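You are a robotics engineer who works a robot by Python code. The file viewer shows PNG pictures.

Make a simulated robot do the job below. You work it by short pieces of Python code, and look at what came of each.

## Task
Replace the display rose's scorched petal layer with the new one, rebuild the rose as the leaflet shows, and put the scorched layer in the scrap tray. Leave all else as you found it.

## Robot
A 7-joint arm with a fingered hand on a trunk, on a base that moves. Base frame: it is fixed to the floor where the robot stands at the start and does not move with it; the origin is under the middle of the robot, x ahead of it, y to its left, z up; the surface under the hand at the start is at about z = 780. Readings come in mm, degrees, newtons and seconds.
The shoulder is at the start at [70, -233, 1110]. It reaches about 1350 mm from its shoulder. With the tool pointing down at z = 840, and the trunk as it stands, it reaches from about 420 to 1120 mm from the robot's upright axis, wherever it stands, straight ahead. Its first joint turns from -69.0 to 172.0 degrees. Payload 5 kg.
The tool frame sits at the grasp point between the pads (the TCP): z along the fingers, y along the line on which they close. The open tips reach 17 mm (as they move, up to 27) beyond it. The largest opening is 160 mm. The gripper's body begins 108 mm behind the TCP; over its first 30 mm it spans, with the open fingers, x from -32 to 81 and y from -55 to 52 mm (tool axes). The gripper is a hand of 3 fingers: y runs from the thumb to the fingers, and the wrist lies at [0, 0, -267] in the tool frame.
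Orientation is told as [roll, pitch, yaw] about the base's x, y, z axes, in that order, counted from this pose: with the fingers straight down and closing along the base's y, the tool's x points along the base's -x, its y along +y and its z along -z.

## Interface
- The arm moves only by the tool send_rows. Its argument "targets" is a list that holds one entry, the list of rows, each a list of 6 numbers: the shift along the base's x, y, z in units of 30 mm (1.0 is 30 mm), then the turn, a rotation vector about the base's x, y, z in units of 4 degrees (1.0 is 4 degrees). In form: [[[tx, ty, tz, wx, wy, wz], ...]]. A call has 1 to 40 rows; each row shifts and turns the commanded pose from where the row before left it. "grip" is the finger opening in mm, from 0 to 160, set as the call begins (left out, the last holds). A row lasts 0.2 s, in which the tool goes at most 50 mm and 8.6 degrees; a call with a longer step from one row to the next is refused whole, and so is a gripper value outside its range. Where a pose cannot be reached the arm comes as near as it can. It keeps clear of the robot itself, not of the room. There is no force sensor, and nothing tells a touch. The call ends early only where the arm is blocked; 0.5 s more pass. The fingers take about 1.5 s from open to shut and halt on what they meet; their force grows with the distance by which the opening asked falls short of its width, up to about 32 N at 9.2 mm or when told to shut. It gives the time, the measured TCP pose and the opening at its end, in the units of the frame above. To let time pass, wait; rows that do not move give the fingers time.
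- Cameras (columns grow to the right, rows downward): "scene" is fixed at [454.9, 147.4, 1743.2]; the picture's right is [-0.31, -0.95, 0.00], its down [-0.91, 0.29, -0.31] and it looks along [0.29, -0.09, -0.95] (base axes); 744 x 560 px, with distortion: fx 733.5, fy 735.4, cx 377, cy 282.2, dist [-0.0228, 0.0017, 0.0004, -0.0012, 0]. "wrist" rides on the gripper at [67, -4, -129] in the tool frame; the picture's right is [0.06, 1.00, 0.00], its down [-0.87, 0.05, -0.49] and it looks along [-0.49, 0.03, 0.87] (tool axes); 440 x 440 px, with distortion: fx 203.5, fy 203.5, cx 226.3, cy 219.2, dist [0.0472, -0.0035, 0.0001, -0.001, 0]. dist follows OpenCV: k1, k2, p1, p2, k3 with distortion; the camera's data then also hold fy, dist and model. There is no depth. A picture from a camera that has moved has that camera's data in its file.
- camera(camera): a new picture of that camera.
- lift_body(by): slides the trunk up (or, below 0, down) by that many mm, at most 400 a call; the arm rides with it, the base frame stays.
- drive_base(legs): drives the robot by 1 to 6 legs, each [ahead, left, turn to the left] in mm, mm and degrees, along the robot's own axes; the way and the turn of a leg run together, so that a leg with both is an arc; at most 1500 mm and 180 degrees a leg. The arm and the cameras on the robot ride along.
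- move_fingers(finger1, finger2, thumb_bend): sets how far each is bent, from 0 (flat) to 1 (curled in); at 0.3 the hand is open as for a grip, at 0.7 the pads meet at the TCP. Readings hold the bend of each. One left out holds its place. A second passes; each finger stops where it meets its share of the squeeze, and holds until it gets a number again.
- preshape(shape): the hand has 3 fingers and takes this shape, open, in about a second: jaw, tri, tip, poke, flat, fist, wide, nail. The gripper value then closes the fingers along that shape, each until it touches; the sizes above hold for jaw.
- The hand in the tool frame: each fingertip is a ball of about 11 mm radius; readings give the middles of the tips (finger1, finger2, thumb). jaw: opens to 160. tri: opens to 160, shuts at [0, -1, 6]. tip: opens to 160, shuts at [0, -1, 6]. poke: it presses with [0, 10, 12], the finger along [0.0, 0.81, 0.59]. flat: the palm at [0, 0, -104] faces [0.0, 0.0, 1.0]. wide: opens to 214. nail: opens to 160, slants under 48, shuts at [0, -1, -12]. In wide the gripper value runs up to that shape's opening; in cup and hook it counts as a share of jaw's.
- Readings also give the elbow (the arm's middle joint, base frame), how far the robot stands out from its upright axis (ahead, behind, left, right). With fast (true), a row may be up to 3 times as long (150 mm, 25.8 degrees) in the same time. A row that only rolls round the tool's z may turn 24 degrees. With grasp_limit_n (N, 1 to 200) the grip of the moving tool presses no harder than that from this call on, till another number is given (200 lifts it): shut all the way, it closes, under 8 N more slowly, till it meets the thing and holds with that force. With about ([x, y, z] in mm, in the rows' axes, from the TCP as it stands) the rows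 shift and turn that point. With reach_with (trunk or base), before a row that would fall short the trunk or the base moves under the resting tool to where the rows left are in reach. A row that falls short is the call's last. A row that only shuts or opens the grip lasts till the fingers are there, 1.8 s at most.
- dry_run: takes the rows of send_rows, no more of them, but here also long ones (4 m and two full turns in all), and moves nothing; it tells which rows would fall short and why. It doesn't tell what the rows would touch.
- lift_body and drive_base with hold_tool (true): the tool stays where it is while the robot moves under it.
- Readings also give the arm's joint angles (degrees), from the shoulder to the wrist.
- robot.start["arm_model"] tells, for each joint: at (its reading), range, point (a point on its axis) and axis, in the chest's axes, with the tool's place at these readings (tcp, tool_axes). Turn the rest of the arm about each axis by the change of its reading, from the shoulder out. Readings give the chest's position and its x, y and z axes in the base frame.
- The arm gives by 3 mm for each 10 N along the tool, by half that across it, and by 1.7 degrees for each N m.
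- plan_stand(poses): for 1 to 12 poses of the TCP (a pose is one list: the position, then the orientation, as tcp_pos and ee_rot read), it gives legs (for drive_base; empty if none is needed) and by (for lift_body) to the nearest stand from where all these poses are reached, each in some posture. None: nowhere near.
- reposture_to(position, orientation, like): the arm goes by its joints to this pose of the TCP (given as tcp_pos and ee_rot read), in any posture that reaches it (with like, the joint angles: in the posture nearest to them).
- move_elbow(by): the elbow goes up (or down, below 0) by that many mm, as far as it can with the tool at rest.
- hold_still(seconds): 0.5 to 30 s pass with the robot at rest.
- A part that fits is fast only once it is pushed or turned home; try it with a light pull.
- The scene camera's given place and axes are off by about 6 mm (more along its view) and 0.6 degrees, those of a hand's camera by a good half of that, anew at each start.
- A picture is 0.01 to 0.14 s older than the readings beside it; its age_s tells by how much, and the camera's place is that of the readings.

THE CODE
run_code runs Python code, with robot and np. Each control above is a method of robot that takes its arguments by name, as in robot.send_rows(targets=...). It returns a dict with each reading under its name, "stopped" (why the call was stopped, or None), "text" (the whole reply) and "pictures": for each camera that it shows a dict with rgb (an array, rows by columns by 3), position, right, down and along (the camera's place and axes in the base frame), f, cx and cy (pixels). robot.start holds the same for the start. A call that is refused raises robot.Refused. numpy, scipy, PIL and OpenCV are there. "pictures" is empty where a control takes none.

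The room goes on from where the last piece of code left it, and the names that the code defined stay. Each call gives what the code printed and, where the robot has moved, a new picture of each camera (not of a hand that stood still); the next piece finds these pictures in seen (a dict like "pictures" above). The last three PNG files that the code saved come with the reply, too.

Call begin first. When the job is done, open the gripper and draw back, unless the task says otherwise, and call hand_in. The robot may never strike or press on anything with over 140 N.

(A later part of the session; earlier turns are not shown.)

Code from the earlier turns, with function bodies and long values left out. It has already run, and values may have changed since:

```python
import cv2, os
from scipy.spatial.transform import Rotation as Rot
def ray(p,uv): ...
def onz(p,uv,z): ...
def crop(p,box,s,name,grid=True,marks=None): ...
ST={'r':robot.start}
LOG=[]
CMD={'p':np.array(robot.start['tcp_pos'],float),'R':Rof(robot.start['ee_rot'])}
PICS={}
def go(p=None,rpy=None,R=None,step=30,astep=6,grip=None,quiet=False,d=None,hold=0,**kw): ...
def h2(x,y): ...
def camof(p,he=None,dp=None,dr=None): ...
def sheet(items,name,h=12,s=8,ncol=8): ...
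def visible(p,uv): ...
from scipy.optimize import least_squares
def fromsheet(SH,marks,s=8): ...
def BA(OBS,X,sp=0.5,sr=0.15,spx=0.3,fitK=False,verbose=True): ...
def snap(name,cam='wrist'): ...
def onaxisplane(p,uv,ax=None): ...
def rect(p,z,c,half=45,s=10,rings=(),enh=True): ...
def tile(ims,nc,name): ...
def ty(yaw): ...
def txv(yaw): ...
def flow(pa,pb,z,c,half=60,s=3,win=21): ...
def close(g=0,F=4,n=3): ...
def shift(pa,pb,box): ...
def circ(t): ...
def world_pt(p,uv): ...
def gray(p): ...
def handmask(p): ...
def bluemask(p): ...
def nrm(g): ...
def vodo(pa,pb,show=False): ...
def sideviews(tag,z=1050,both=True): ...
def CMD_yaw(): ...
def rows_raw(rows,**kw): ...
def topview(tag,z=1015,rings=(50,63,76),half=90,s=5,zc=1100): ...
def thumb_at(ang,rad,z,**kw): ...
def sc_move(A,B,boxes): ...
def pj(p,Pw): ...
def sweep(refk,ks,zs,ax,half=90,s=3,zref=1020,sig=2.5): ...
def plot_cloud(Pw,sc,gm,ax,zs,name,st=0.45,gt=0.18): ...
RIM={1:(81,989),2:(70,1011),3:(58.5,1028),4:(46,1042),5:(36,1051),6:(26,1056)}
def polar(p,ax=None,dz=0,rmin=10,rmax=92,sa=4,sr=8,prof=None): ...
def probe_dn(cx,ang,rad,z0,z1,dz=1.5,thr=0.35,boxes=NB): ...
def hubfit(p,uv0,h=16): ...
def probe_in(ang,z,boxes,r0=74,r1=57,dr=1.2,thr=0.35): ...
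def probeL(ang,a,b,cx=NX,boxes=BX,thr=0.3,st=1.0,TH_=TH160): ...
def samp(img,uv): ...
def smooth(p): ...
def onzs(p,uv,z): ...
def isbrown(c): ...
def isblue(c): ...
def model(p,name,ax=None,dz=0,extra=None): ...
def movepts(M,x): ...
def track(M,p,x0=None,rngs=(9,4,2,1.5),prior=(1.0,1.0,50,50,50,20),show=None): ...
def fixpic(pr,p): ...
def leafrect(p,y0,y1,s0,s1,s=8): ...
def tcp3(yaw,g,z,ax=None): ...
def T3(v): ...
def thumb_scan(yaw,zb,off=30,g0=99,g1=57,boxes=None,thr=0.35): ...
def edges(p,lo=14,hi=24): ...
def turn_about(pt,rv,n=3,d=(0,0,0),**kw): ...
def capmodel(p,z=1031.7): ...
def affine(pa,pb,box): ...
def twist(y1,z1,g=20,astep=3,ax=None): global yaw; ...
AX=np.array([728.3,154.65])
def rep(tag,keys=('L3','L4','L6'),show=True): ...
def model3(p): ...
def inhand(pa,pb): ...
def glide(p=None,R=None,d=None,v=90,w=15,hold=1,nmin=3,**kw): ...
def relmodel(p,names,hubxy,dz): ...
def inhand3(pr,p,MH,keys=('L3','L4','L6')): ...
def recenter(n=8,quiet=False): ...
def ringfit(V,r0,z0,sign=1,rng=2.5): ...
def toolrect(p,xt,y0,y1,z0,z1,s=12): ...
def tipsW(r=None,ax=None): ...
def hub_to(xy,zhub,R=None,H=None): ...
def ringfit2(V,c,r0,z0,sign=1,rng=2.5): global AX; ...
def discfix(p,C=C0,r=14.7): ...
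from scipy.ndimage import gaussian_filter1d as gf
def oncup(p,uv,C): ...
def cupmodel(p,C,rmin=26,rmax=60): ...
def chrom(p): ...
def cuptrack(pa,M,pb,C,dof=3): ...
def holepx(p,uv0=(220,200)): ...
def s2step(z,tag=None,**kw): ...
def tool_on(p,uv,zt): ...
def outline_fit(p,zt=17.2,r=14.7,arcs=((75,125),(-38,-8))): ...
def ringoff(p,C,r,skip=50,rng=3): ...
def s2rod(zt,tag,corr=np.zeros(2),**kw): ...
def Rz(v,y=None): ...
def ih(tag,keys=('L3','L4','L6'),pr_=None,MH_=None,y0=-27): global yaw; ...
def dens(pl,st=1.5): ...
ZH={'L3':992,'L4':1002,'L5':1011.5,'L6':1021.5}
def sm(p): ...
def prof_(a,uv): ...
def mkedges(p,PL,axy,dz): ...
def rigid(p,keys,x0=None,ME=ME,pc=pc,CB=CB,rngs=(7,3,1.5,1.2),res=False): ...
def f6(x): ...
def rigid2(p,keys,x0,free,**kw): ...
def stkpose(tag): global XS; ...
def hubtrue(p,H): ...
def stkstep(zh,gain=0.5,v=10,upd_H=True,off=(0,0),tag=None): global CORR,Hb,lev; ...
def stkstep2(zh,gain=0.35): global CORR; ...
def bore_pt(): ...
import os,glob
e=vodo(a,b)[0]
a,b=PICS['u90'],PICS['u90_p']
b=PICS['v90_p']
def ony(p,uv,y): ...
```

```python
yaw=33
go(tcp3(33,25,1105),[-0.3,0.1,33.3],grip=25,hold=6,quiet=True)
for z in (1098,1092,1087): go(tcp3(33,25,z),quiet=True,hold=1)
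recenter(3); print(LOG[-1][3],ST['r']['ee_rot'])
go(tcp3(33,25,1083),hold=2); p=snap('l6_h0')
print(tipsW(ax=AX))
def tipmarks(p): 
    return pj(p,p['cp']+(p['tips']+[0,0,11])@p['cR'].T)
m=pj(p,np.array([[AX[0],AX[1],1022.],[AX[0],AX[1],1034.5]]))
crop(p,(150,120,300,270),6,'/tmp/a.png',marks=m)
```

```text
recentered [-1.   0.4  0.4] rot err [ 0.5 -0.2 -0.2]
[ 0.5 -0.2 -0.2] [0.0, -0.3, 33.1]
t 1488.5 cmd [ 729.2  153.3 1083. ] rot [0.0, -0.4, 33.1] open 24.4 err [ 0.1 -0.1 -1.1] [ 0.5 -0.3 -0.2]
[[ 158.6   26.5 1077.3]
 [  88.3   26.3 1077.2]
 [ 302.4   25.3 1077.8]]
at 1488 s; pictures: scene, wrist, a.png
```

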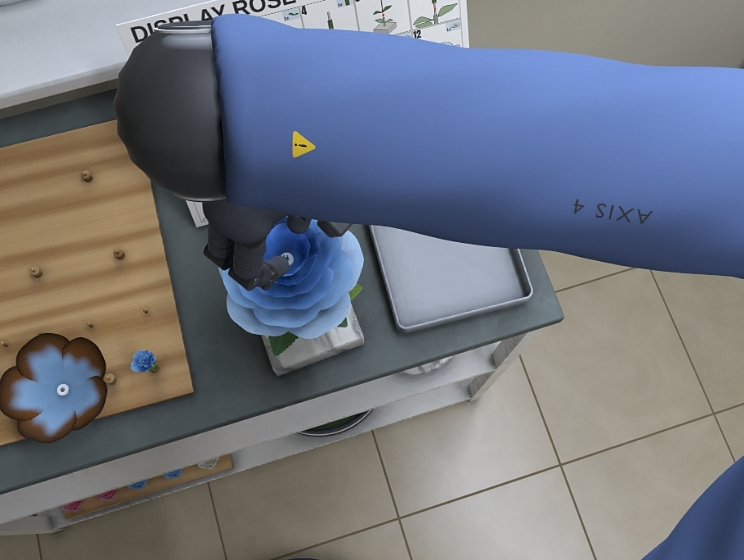

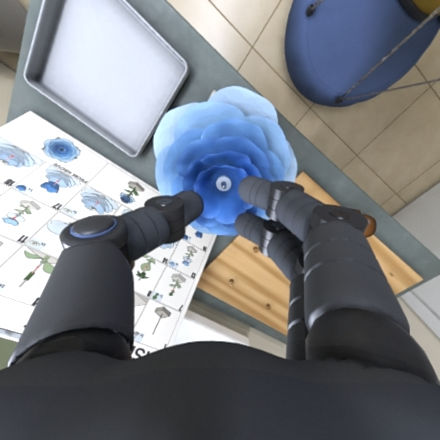

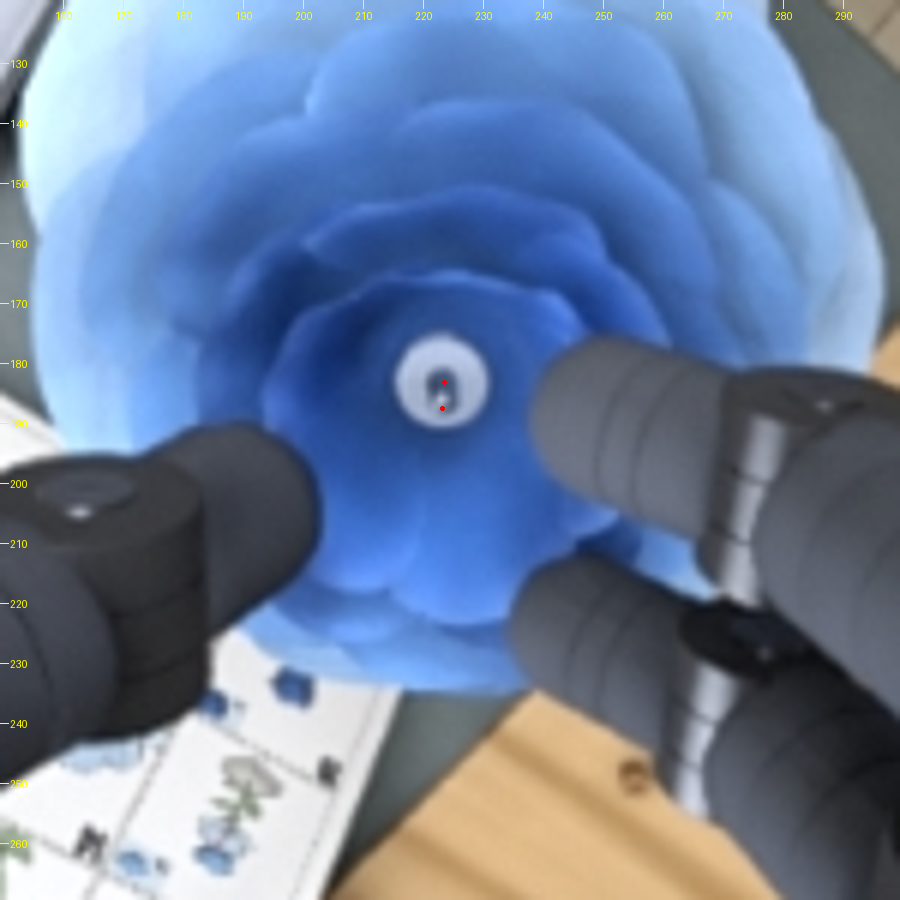

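```python
def mkE(p,PL,axy=AX):
    a=sm(p); out={}
    for k,pls in PL.items():
        R_,zr=RIM[int(k[1])]; U=[];N=[]
        for pl in pls:
            P,n=dens(pl,1.0); ss=np.arange(-2,2.01,0.25); S_=prof_(a,P[:,None]+ss[None,:,None]*n[:,None]); g=np.linalg.norm(S_[:,4:]-S_[:,:-4],axis=-1); j=g.argmax(1); s_=gf((ss[j]+ss[j+4])/2,2)
            U.append(P+s_[:,None]*n); N.append(n)
        U=np.vstack(U);N=np.vstack(N); X=np.array([onz(p,u,zr-1) for u in U])
        t=np.arange(-2,2.1,0.5); out[k]=dict(X=X,n=N,uv=U,t=t,T=prof_(a,U[:,None]+t[None,:,None]*N[:,None]),c=np.r_[axy,ZH.get(k,982)-3])
    return out
def trk(E,q,x0=None,rngs=(3,1.5,1.2),prior=(0.3,0.3,1.0,5,5,30)):
    a=sm(q); x=np.zeros(6) if x0 is None else np.array(x0,float); X,n,t,c=E['X'],E['n'],E['t'],E['c']; T=E['T']-E['T'].mean(1,keepdims=True); T=T/(np.sqrt((T**2).sum((1,2)))[:,None,None]+1e-6)
    mv=lambda y: pj(q,(X-c)@Rot.from_rotvec(y[3:],degrees=True).as_matrix().T+c+y[:3]); xp=x.copy(); xp[:2]=0
    for rg in rngs:
        uv=mv(x); ss=np.arange(-rg,rg+.01,0.1); S_=prof_(a,uv[:,None,None]+(ss[None,:,None,None]+t[None,None,:,None])*n[:,None,None]); S_=S_-S_.mean(2,keepdims=True); nn=np.sqrt((S_**2).sum((2,3)))
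        cc=(S_*T[:,None]).sum((2,3))/(nn+3); j=(cc*np.minimum(nn,60)**.1).argmax(1); ok=(cc[np.arange(len(j)),j]>0.7)&(j>0)&(j<len(ss)-1); tgt=uv+ss[j][:,None]*n
        s=least_squares(lambda y:np.r_[((mv(y)-tgt)*n).sum(1)[ok],0.3*(y-xp)/np.array(prior)],x,loss='cauchy',f_scale=0.3); x=s.x
    return x,ok.mean()
pref=PICS['l6_h0']
EE=mkE(pref,{'L6':[[(194,182),(197,174),(204,169),(211,165),(222,164),(232,166),(241,168)],[(204,215),(209,217),(214,217)],[(216,219),(222,222),(230,223),(234,222)]],
 'L5':[[(189,168),(193,162),(199,160)],[(201,159),(206,155),(216,153),(230,150),(240,152),(247,156),(250,161)],[(204,223),(211,226),(218,225)]],
 'L4':[[(184,150),(190,143),(199,140)],[(216,140),(224,136),(240,136),(252,141),(262,150)]]})
XE={k:np.zeros(6) for k in EE}; ims=[]
def look(tag,show=True):
    p=snap(tag); q,e=fixpic(pref,p); s=''
    for k in EE: XE[k],f=trk(EE[k],q,XE[k]); s+=' | %s z%.1f t%s %d%%'%(k,XE[k][2],XE[k][3:].round(1),100*f)
    print(tag,'z %.1f yaw %.0f'%(CMD['p'][2],yaw),'vo',e[:3].round(1),'op',ST['r']['opening'],s)
    if show: ims.append(crop(p,(165,135,285,255),3.5,None))
    return p
for z in (1078,1076.5,1075.5,1074.5,1073.5,1072.5):
    go(tcp3(33,25,z),hold=2,quiet=True); look('l6_%g'%z)
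    if np.abs(XE['L6'][3:]).max()>1.5: break
tile(ims,3,'/tmp/a.png')
```

```text
l6_1078 z 1078.0 yaw 33 vo [-0.  -0.   0.1] op 24.4  | L6 z-0.2 t[ 0.2 -0.2  0.3] 100% | L5 z-0.7 t[-0.1 -0.1  0.8] 94% | L4 z-3.7 t[-0.3  0.2 -0.1] 100%
l6_1076.5 z 1076.5 yaw 33 vo [-0.1  0.2 -0.2] op 24.4  | L6 z-0.2 t[ 0.3 -0.2  0.2] 100% | L5 z-0.7 t[-0.  -0.   0.3] 95% | L4 z-3.7 t[-0.3  0.2 -0.1] 100%
l6_1075.5 z 1075.5 yaw 33 vo [-0.2 -0.5  0.3] op 24.4  | L6 z0.0 t[ 0.5 -0.1 -0.1] 100% | L5 z-0.7 t[0.2 0.3 0.2] 98% | L4 z-4.6 t[-0.5  0.4  0.1] 95%
l6_1074.5 z 1074.5 yaw 33 vo [ 0.1 -0.2 -0.2] op 24.4  | L6 z-0.1 t[ 0.5 -0.2  0.2] 100% | L5 z-0.6 t[ 0.1 -0.1  0.4] 97% | L4 z-4.8 t[-0.5  0.3 -0.3] 94%
l6_1073.5 z 1073.5 yaw 33 vo [ 0.  -0.3  0.9] op 24.4  | L6 z-0.1 t[ 0.4 -0.2  0.2] 100% | L5 z-0.6 t[ 0.2 -0.1  0.3] 96% | L4 z-5.1 t[-0.5  0.3 -0.3] 95%
l6_1072.5 z 1072.5 yaw 33 vo [-0.4  0.2  0.5] op 24.4  | L6 z0.2 t[ 0.3 -0.5  0. ] 98% | L5 z-0.5 t[0.2 0.1 0.2] 98% | L4 z-3.4 t[-0.4  0.4 -0.2] 95%
at 1493 s; pictures: scene, wrist, a.png
```

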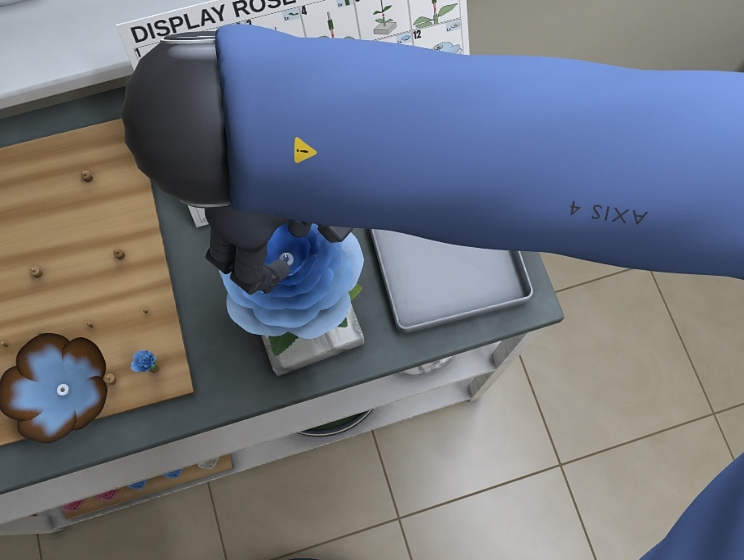

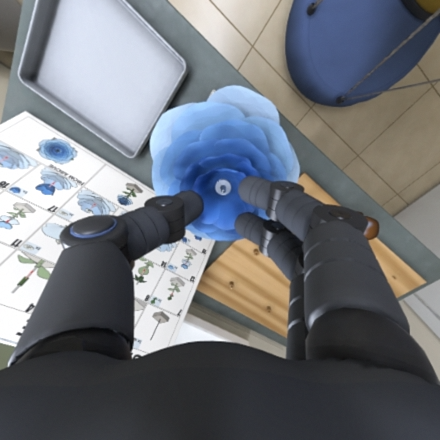

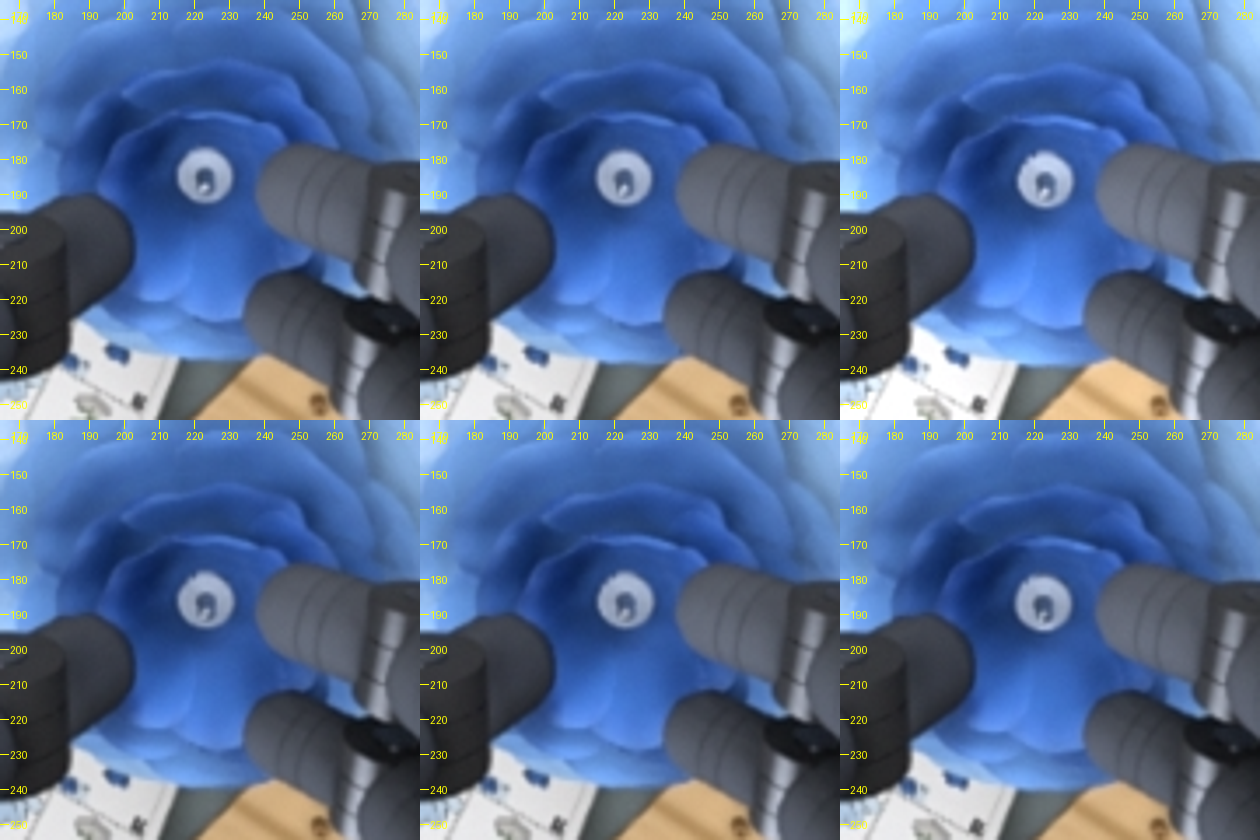

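```python
ims=[]
def tw(y1,g=25,z=None):
    twist(y1,CMD['p'][2] if z is None else z,g=g,astep=1.5); rows_raw([[0]*6])
for y1 in (28,23,18):
    tw(y1); 
    look('l6_y%g'%y1)
tile(ims,3,'/tmp/a.png')
```

```text
l6_y28 z 1072.5 yaw 28 vo [-0.1 -0.5  0.5] op 24.4  | L6 z-0.1 t[-0.1 -0.9  0.2] 96% | L5 z-0.5 t[0.  0.8 0.8] 97% | L4 z-7.1 t[-0.6  0.1 -0.9] 90%
l6_y23 z 1072.5 yaw 23 vo [-0.   0.3 -0.4] op 24.4  | L6 z0.3 t[-1.3 -0.9 -2.8] 95% | L5 z-0.4 t[5.4 2.5 0.5] 98% | L4 z-13.6 t[-1.4  1.7 -0.9] 84%
l6_y18 z 1072.5 yaw 18 vo [ 0.2  0.3 -0.4] op 24.4  | L6 z-1.3 t[ -2.9  -1.  -10.7] 94% | L5 z-2.1 t[ 5.9  0.1 -0.9] 85% | L4 z-28.6 t[-1.2  3.5 -1.7] 85%
at 1497 s; pictures: scene, wrist, a.png
```

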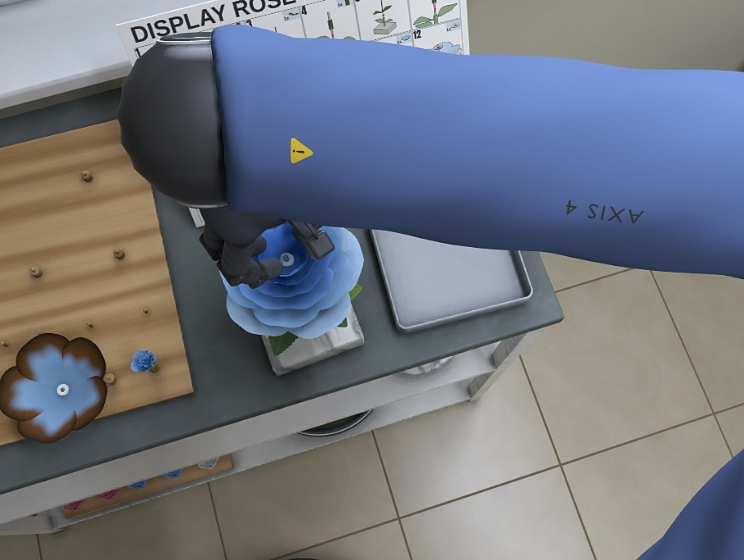

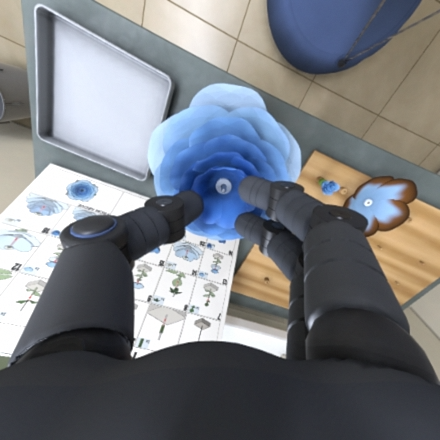

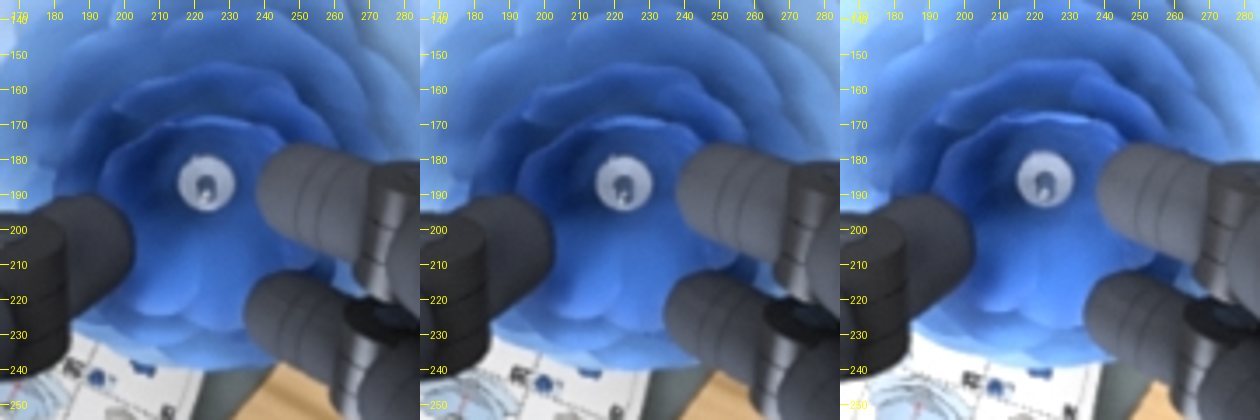

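```python
ims=[]; EE.pop('L4')
for y1 in (13,8,4):
    tw(y1); XE['L6'][5]-=4; look('l6_y%g'%y1)
tw(8); go(d=[0,0,10],step=4,quiet=True); go(d=[0,0,28],quiet=True)
def topview(tag,rmin=15):
    global yaw
    go([795,155,1110],[-0.3,0.1,0.3],quiet=True,hold=2,grip=140,grasp_limit_n=200); yaw=0
    for z in (1113,1110): go([795,155,z],quiet=True,hold=2)
    recenter(3,quiet=True); p=snap(tag); c,ab=hubfit(p,pj(p,np.r_[AX,1022.]),h=18); X=onz(p,c,1022); print('hub',X,ab)
    polar(p,ax=X[:2],rmin=rmin,rmax=88).save('/tmp/b.png'); return p
p=topview('top_l6')
tile(ims,3,'/tmp/a.png')
```

```text
l6_y13 z 1072.5 yaw 13 vo [-2.3 -0.7 -0. ] op 24.4  | L6 z-1.2 t[  1.1  -1.6 -12.5] 94% | L5 z-4.8 t[ 5.7 -1.8 -0.4] 78%
l6_y8 z 1072.5 yaw 8 vo [-1.7 -0.3  0.8] op 24.4  | L6 z-1.7 t[  0.1  -3.  -16.7] 88% | L5 z-1.9 t[ 4.  -2.3 -1.8] 84%
l6_y4 z 1072.5 yaw 4 vo [-6.3  2.1  3.9] op 24.4  | L6 z-0.5 t[ -1.6 -10.  -16.5] 65% | L5 z-1.8 t[ 15.6 -19.3  36.3] 11%
hub [ 727.6  153.4 1022. ] [15.7 19.1]
at 1507 s; pictures: scene, wrist, b.png, a.png
```

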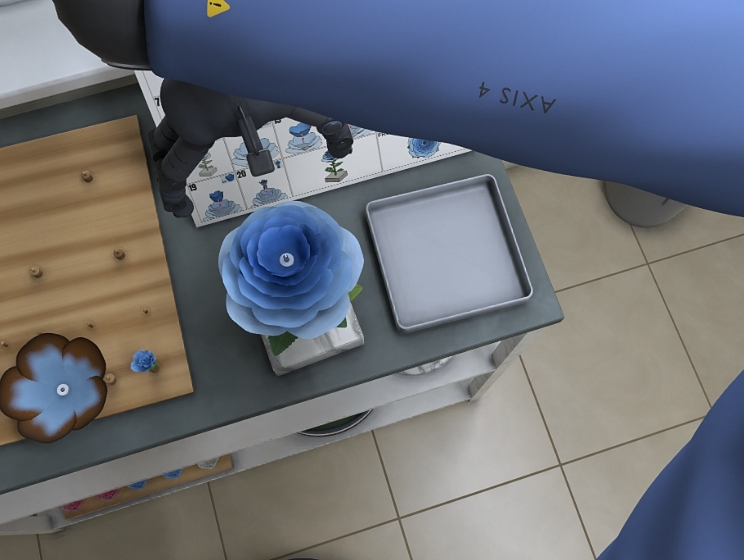

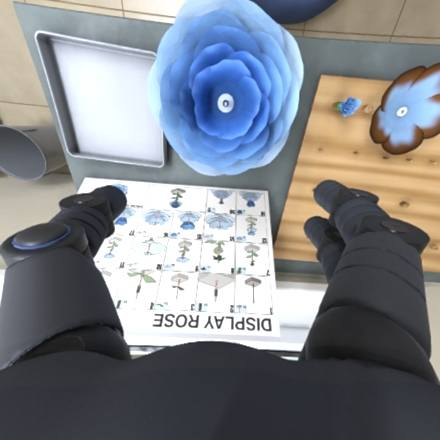

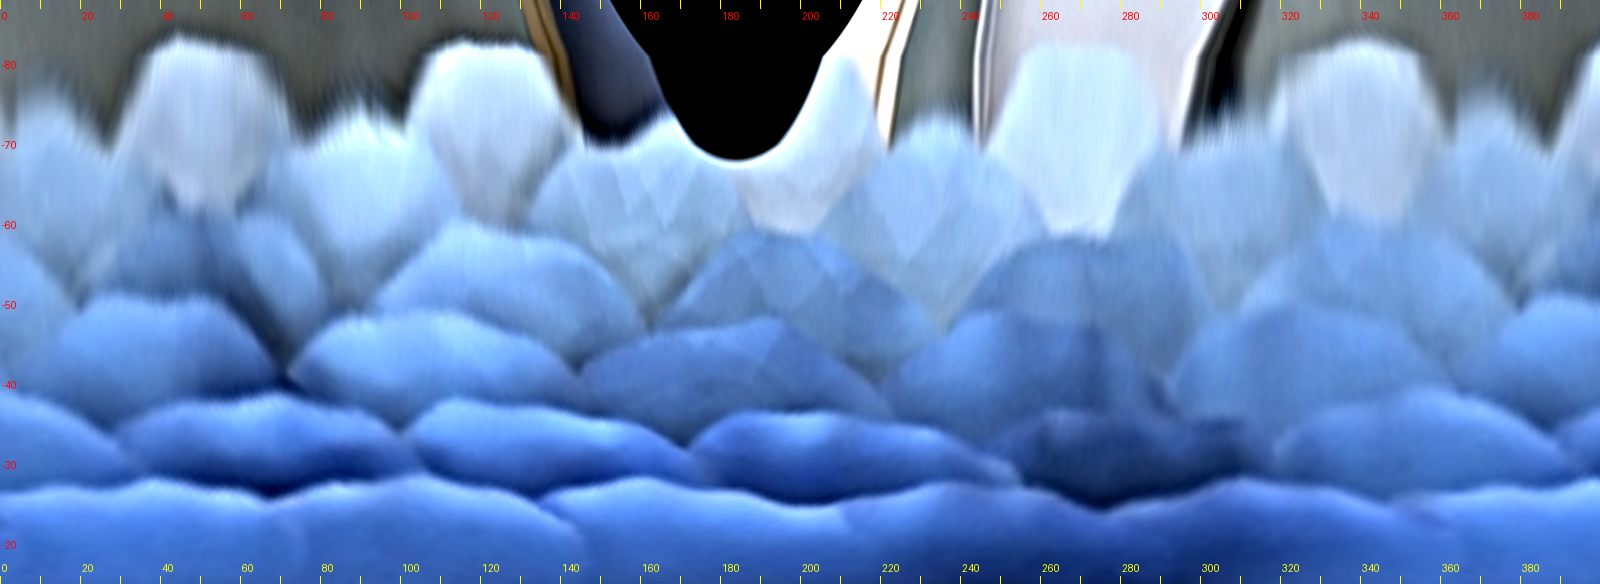

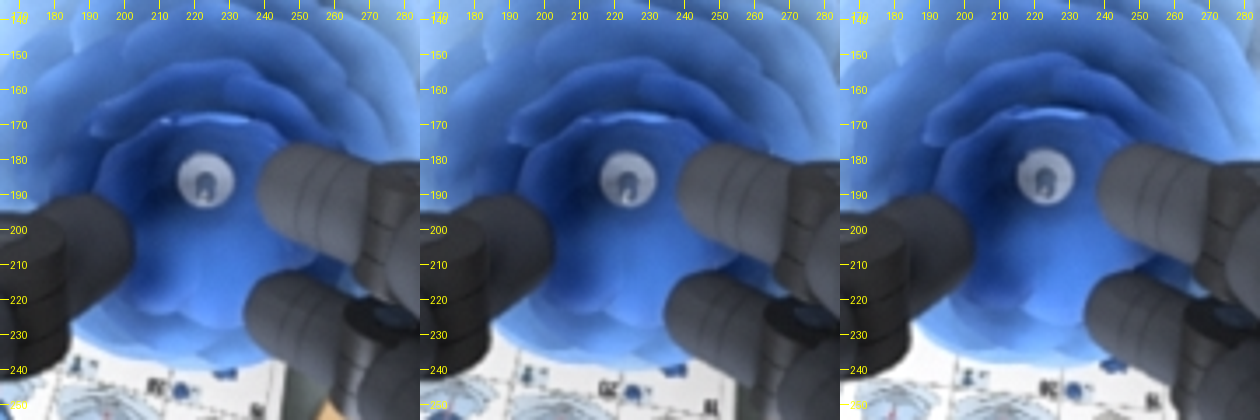

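```python
AXc=np.array([728.2,154.3])
def thumbpose(th,r,zb,g):
    yw=th+90; return np.r_[AXc+(g/2+12-r)*ty(yw)[:2],zb+5.3],yw
def arc(th0,th1,r,zb,g,astep=1.5):
    global yaw
    n=max(1,int(np.ceil(abs(th1-th0)/astep))); rows=[]; pp=CMD['p'].copy()
    for i in range(1,n+1):
        q,_=thumbpose(th0+(th1-th0)*i/n,r,zb,g); rows.append(list((q-pp)/30)+[0,0,(th1-th0)/n/4]); pp=q
    rows_raw(rows+[[0]*6]); yaw=th1+90
th=317.6-360; P,yaw=thumbpose(th,41,1085,84)
go(P,[-0.3,0.1,yaw+0.2],grip=84,hold=4,quiet=True)
for zb in (1078,1073,1069): go(thumbpose(th,41,zb,84)[0],quiet=True,hold=1)
recenter(3); print(ST['r']['ee_rot'],ST['r']['fingertips'])
ims=[]
def pic(tag,box=(150,130,290,270),s=3.5):
    p=snap(tag); m=pj(p,np.array([[AXc[0],AXc[1],1022.]])); ims.append(crop(p,box,s,None,marks=m)); 
    try: c,ab=hubfit(p,m[0],h=14); print(tag,'hub off',(onz(p,c,1022)[:2]-AXc).round(1),tipsW(ax=AXc)[2].round(1))
    except Exception as e: print(e)
    return p
for zb in (1065,1061,1058.5):
    go(thumbpose(th,41,zb,84)[0],quiet=True,hold=2); pic('l5_%g'%zb)
tile(ims,3,'/tmp/a.png')
```

```text
recentered [-0.3 -0.4  0.3] rot err [0.5 0.3 0.1]
[0.2, -0.1, 47.8] [[14.4, 52.0, 7.1], [-15.5, 52.7, 6.1], [0.3, -52.7, 4.7]]
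l5_1065 hub off [ 0.6 -0. ] [ 317.4   39.7 1065.9]
l5_1061 hub off [ 0.7 -1.1] [ 317.4   39.7 1061.9]
l5_1058.5 hub off [ 0.6 -1. ] [ 317.4   39.7 1059.4]
at 1514 s; pictures: scene, wrist, a.png
```

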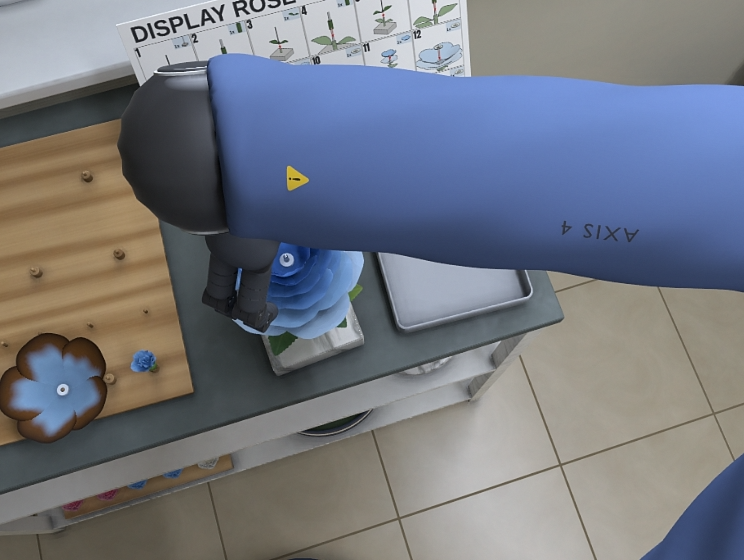

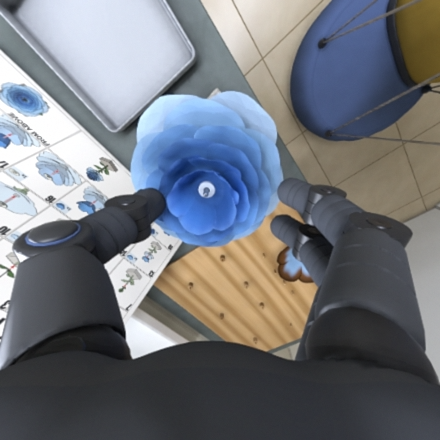

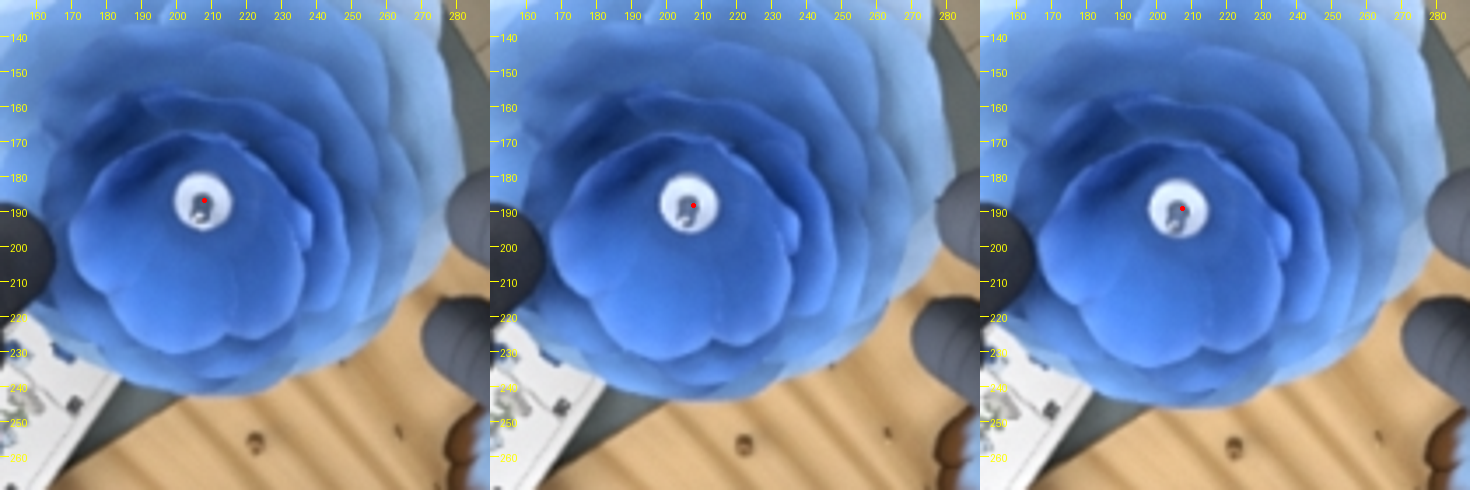

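```python
def hubfix(p,z=1022.):
    c,ab=hubfit(p,pj(p,np.r_[AXc,z]),h=14); X=onz(p,c,z); q=dict(p); q['position']=p['position']-np.r_[X[:2]-AXc,0]; return q
def strip(p,k,an):
    R_,zr=RIM[k]; rs=np.arange(R_-7,R_+3.5,0.3); a=cv2.GaussianBlur(p['rgb'].astype(np.float32),(0,0),0.6); a=a-cv2.GaussianBlur(a,(0,0),3)
    P=np.dstack([AXc[0]+rs[:,None]*np.cos(np.radians(an)),AXc[1]+rs[:,None]*np.sin(np.radians(an)),zr-2+0*rs[:,None]+0*an]); uv=pj(p,P)
    v=prof_(a,uv).mean(-1); b=prof_(p['rgb'].astype(np.float32),uv); m=(b[...,2]-b[...,0]>45); m=cv2.erode(m.astype(np.uint8),np.ones((9,9)))>0; return v,m
def turnof(pa,pb,k,rng=(-30,30)):
    an=np.arange(0,360,0.5); A,ma=strip(pa,k,an); B,mb=strip(pb,k,an); A=A-gf(A,40,axis=1,mode='wrap'); B=B-gf(B,40,axis=1,mode='wrap'); best=[]
    ss=np.arange(rng[0]*2,rng[1]*2+1)
    for s in ss:
        Bs,ms=np.roll(B,-s,1),np.roll(mb,-s,1); m=ma&ms; best.append((A*Bs)[m].sum()/np.sqrt((A[m]**2).sum()*(Bs[m]**2).sum()+1e-9))
    j=int(np.argmax(best)); return ss[j]/2,round(float(best[j]),2)
ims=[]; go(thumbpose(th,42.5,1057.8,84)[0],quiet=True,hold=2); p0=hubfix(pic('l5_a'))
print('vs hover',{k:turnof(hubfix(PICS['l5_1065']),p0,k) for k in (6,5,4,3)})
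t0=th
for dth in (5,9,13):
    arc(t0,th+dth,42.5,1057.8,84); t0=th+dth; q=hubfix(pic('l5_t%d'%dth)); res={k:turnof(p0,q,k) for k in (6,5,4,3)}; print(dth,res)
    if res[6][0]>=8: break
tile(ims,4,'/tmp/a.png')
```

```text
l5_a hub off [ 1.  -0.4] [ 317.4   41.2 1058.7]
vs hover {6: (np.float64(0.0), 0.96), 5: (np.float64(0.0), 0.92), 4: (np.float64(0.0), 0.89), 3: (np.float64(0.0), 0.84)}
l5_t5 hub off [ 1.  -0.5] [ 322.4   41.2 1058.7]
5 {6: (np.float64(0.5), 0.93), 5: (np.float64(0.5), 0.92), 4: (np.float64(0.0), 0.82), 3: (np.float64(0.5), 0.78)}
l5_t9 hub off [ 0.6 -1.2] [ 326.4   41.2 1058.7]
9 {6: (np.float64(0.0), 0.85), 5: (np.float64(0.5), 0.83), 4: (np.float64(0.5), 0.71), 3: (np.float64(0.5), 0.63)}
l5_t13 hub off [ 1.2 -0.9] [ 330.4   41.2 1058.7]
13 {6: (np.float64(0.5), 0.77), 5: (np.float64(1.0), 0.78), 4: (np.float64(0.5), 0.69), 3: (np.float64(1.0), 0.63)}
at 1518 s; pictures: scene, wrist, a.png
```

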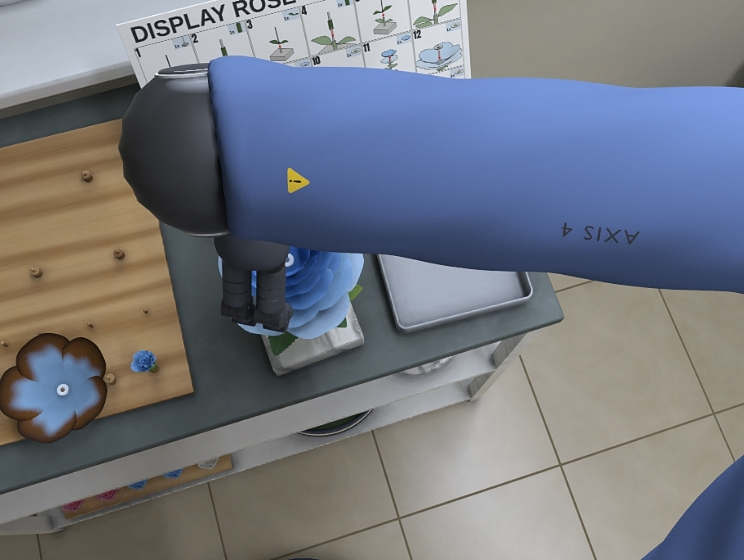

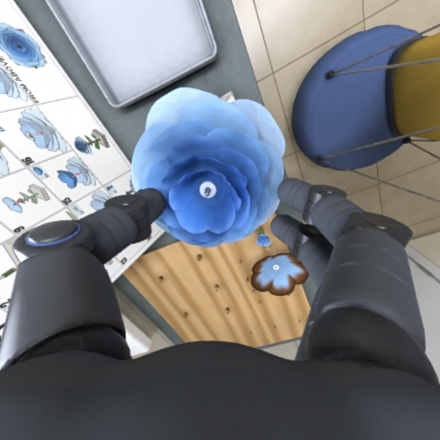

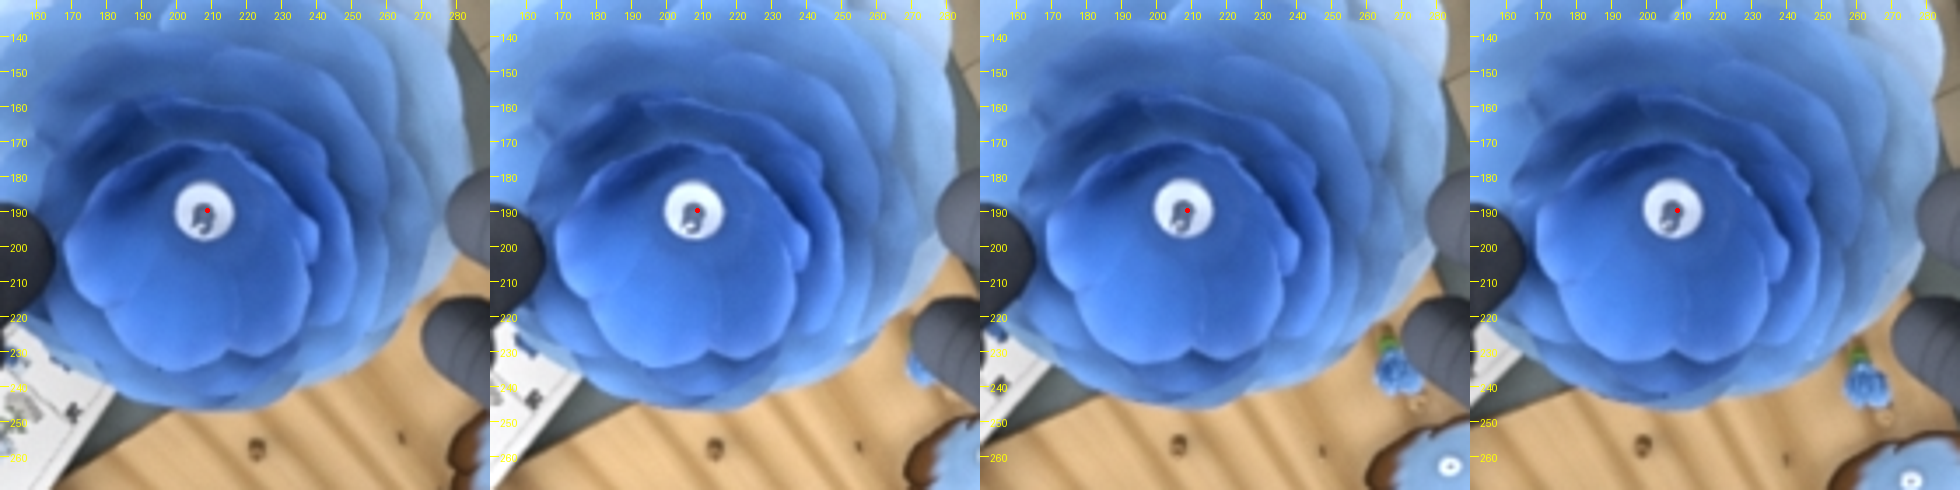

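```python
ims=[]; p1=hubfix(PICS['l5_t13'])
for dth in (17,21,25,29):
    arc(t0,th+dth,42.5,1057.8,84); t0=th+dth; q=hubfix(pic('l5_t%d'%dth)); res={k:turnof(p1,q,k) for k in (6,5,4,3)}; print(dth,res)
    if res[6][0]>=6.5: break
tile(ims,4,'/tmp/a.png')
```

```text
l5_t17 hub off [ 1.8 -0.9] [ 334.4   41.2 1058.7]
17 {6: (np.float64(1.0), 0.95), 5: (np.float64(1.0), 0.95), 4: (np.float64(1.0), 0.84), 3: (np.float64(0.5), 0.75)}
l5_t21 hub off [ 1.6 -0.9] [ 338.4   41.2 1058.7]
21 {6: (np.float64(5.0), 0.93), 5: (np.float64(5.0), 0.91), 4: (np.float64(3.0), 0.71), 3: (np.float64(2.0), 0.6)}
l5_t25 hub off [ 1.2 -1. ] [ 343.5   42.7 1058.1]
25 {6: (np.float64(7.5), 0.91), 5: (np.float64(7.5), 0.83), 4: (np.float64(5.0), 0.52), 3: (np.float64(3.5), 0.43)}
at 1521 s; pictures: scene, wrist, a.png
```

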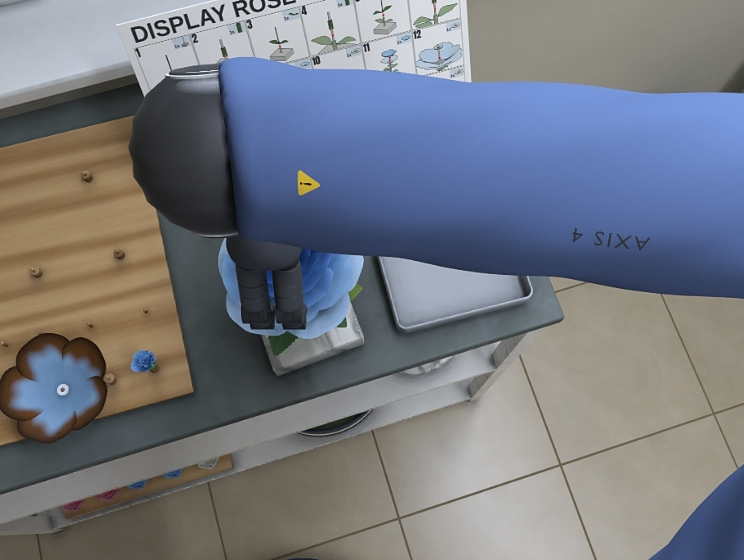

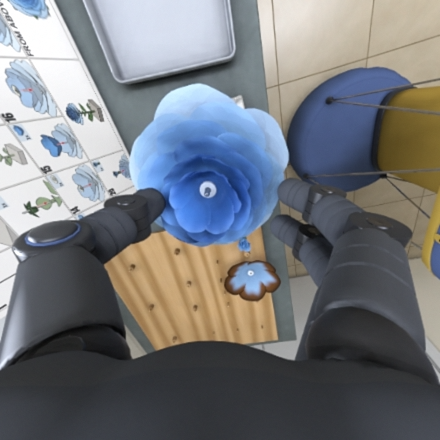

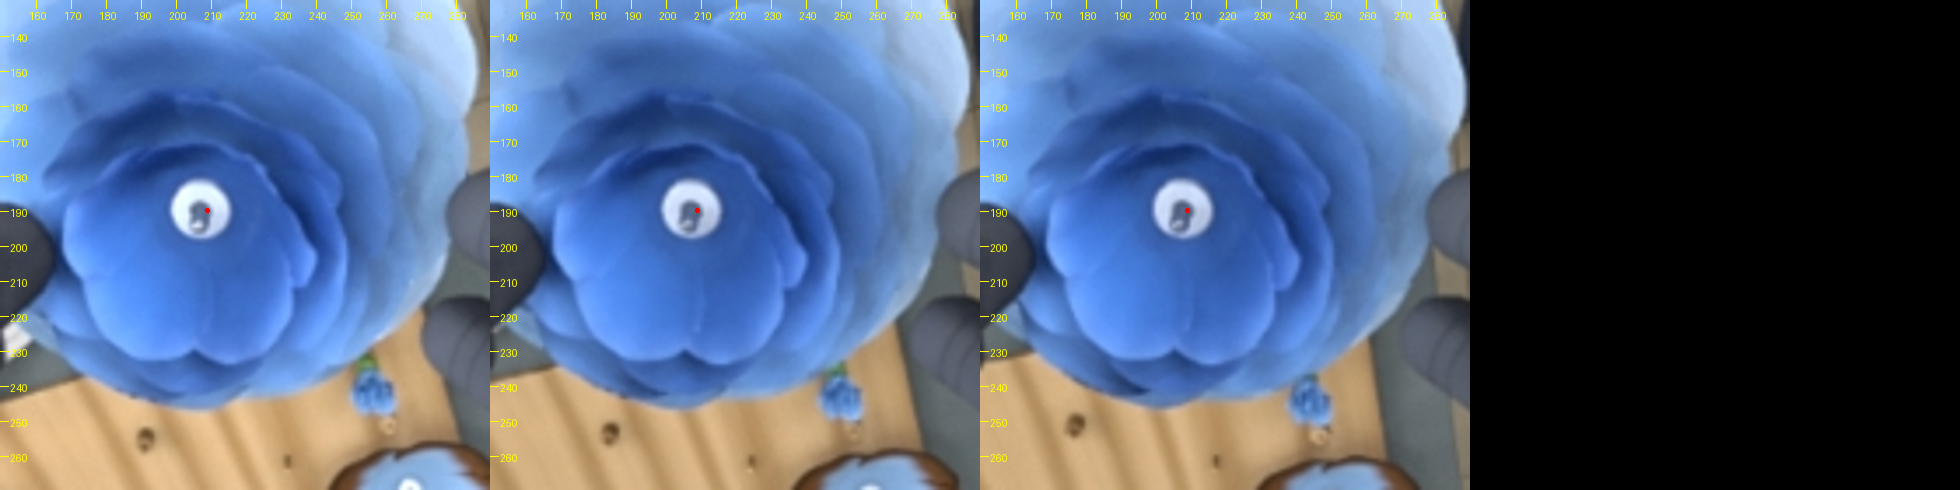

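```python
arc(t0,t0+1,42.5,1057.8,84); arc(t0+1,t0-6,42.5,1057.8,84,astep=3)
go(d=[0,0,12],step=4,quiet=True); go(d=[0,0,35],quiet=True)
p=topview('top_l5')
a,b=hubfix(PICS['top_l6']),hubfix(p); print({k:turnof(a,b,k) for k in (6,5,4,3,2,1)})
```

```text
hub [ 727.9  154.  1022. ] [15.6 18.8]
{6: (np.float64(2.0), 0.97), 5: (np.float64(2.0), 0.82), 4: (np.float64(1.0), 0.9), 3: (np.float64(0.0), 0.93), 2: (np.float64(0.0), 0.96), 1: (np.float64(0.5), 0.97)}
at 1529 s; pictures: scene, wrist, b.png
```

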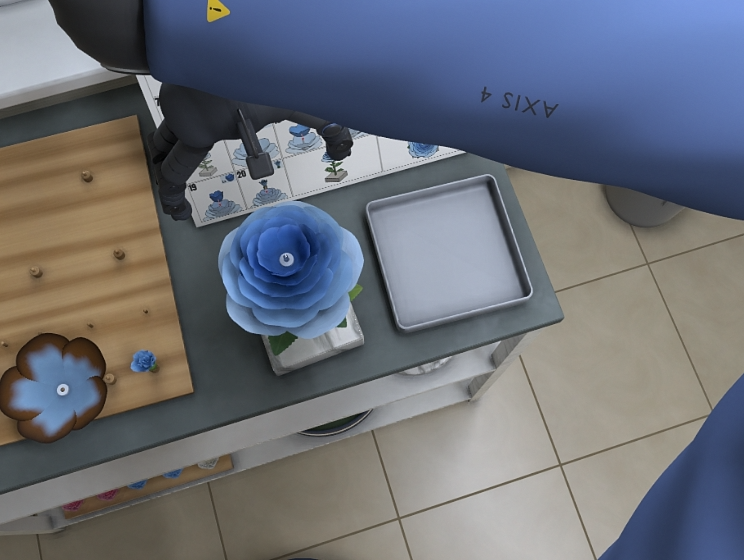

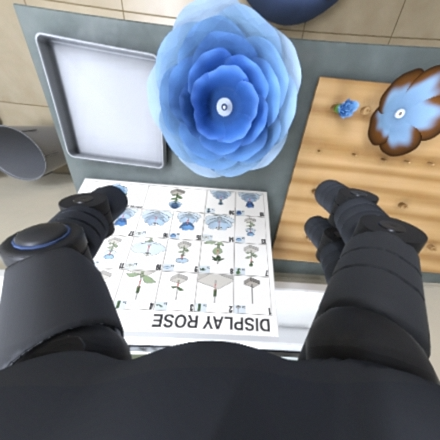

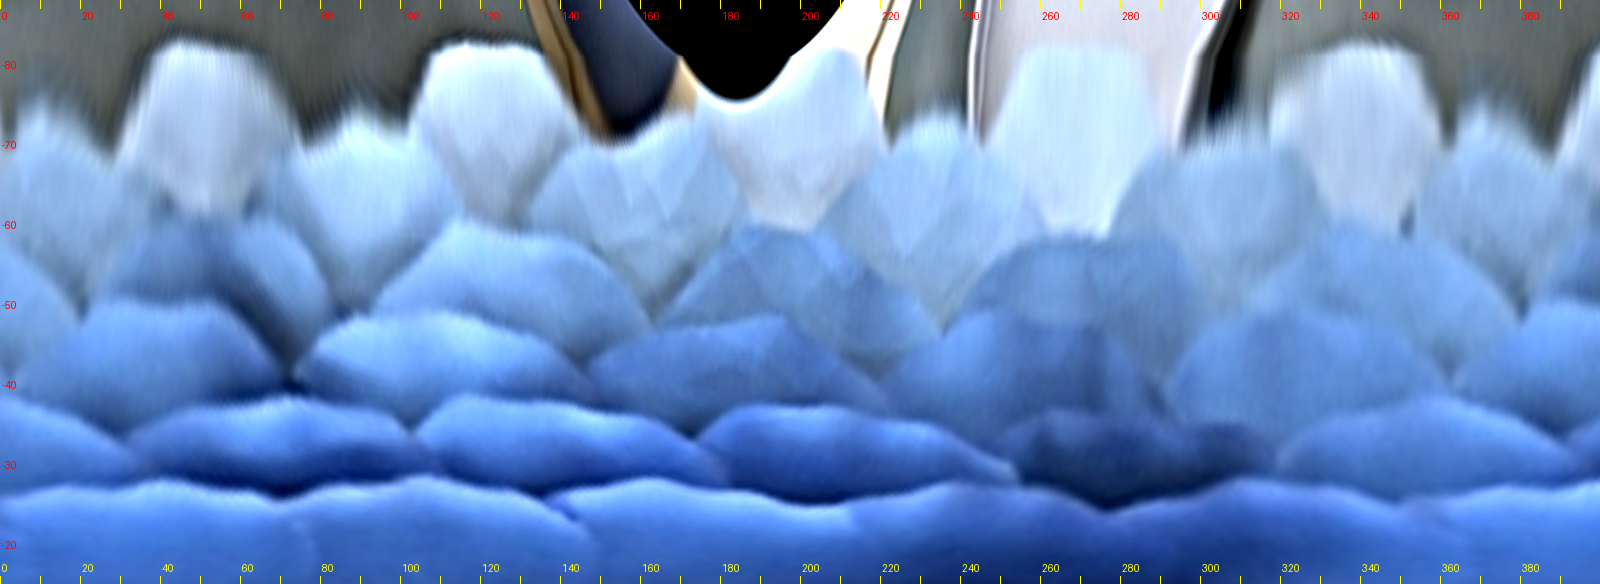

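```python
ims=[]
P,yaw=thumbpose(th+8,42.5,1085,84); go(P,[-0.3,0.1,yaw+0.2],grip=84,hold=4,quiet=True)
for zb in (1076,1070,1065): go(thumbpose(th+8,42.5,zb,84)[0],quiet=True,hold=1)
recenter(3)
go(thumbpose(th+8,42.5,1057.8,84)[0],step=4,quiet=True,hold=2); pic('l5b_a'); t0=th+8
arc(t0,th+14,42.5,1057.8,84); t0=th+14; p1=hubfix(pic('l5b_14'))
for dth in (18,21,24,26,28,30,32):
    arc(t0,th+dth,42.5,1057.8,84); t0=th+dth; q=hubfix(pic('l5b_t%d'%dth)); res={k:turnof(p1,q,k) for k in (6,5)}; print(dth,res)
    if res[6][0]>=7: break
go(d=[0,0,12],step=3,quiet=True); go(d=[0,0,35],quiet=True)
p=topview('top_l5b')
a,b=hubfix(PICS['top_l6']),hubfix(p); print({k:turnof(a,b,k) for k in (6,5,4,3,2,1)})
```

```text
recentered [ 0.2 -0.3 -0.2] rot err [0.5 0.  0.1]
l5b_a hub off [0.8 0.2] [ 325.6   42.3 1058.2]
l5b_14 hub off [1.1 0.7] [ 331.6   42.3 1058.2]
l5b_t18 hub off [1.2 0.5] [ 335.6   42.3 1058.2]
18 {6: (np.float64(0.5), 0.96), 5: (np.float64(0.5), 0.95)}
l5b_t21 hub off [0.8 0.1] [ 338.6   42.3 1058.2]
21 {6: (np.float64(0.5), 0.9), 5: (np.float64(0.5), 0.91)}
l5b_t24 hub off [0.6 0. ] [ 341.6   42.3 1058.2]
24 {6: (np.float64(0.5), 0.85), 5: (np.float64(1.0), 0.87)}
l5b_t26 hub off [1.3 1.3] [ 343.6   42.3 1058.2]
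26 {6: (np.float64(1.0), 0.73), 5: (np.float64(1.0), 0.86)}
l5b_t28 hub off [1.4 1.3] [ 345.6   42.3 1058.2]
28 {6: (np.float64(3.0), 0.79), 5: (np.float64(3.0), 0.85)}
l5b_t30 hub off [0.9 1.1] [ 347.6   42.3 1058.2]
30 {6: (np.float64(4.5), 0.81), 5: (np.float64(5.0), 0.85)}
l5b_t32 hub off [0.6 0.5] [ 349.6   42.3 1058.2]
32 {6: (np.float64(6.0), 0.82), 5: (np.float64(6.5), 0.84)}
hub [ 726.9  153.8 1022. ] [15.5 19. ]
{6: (np.float64(7.0), 0.96), 5: (np.float64(7.0), 0.78), 4: (np.float64(2.5), 0.79), 3: (np.float64(1.0), 0.92), 2: (np.float64(1.0), 0.94), 1: (np.float64(0.5), 0.96)}
at 1550 s; pictures: scene, wrist, b.png
```

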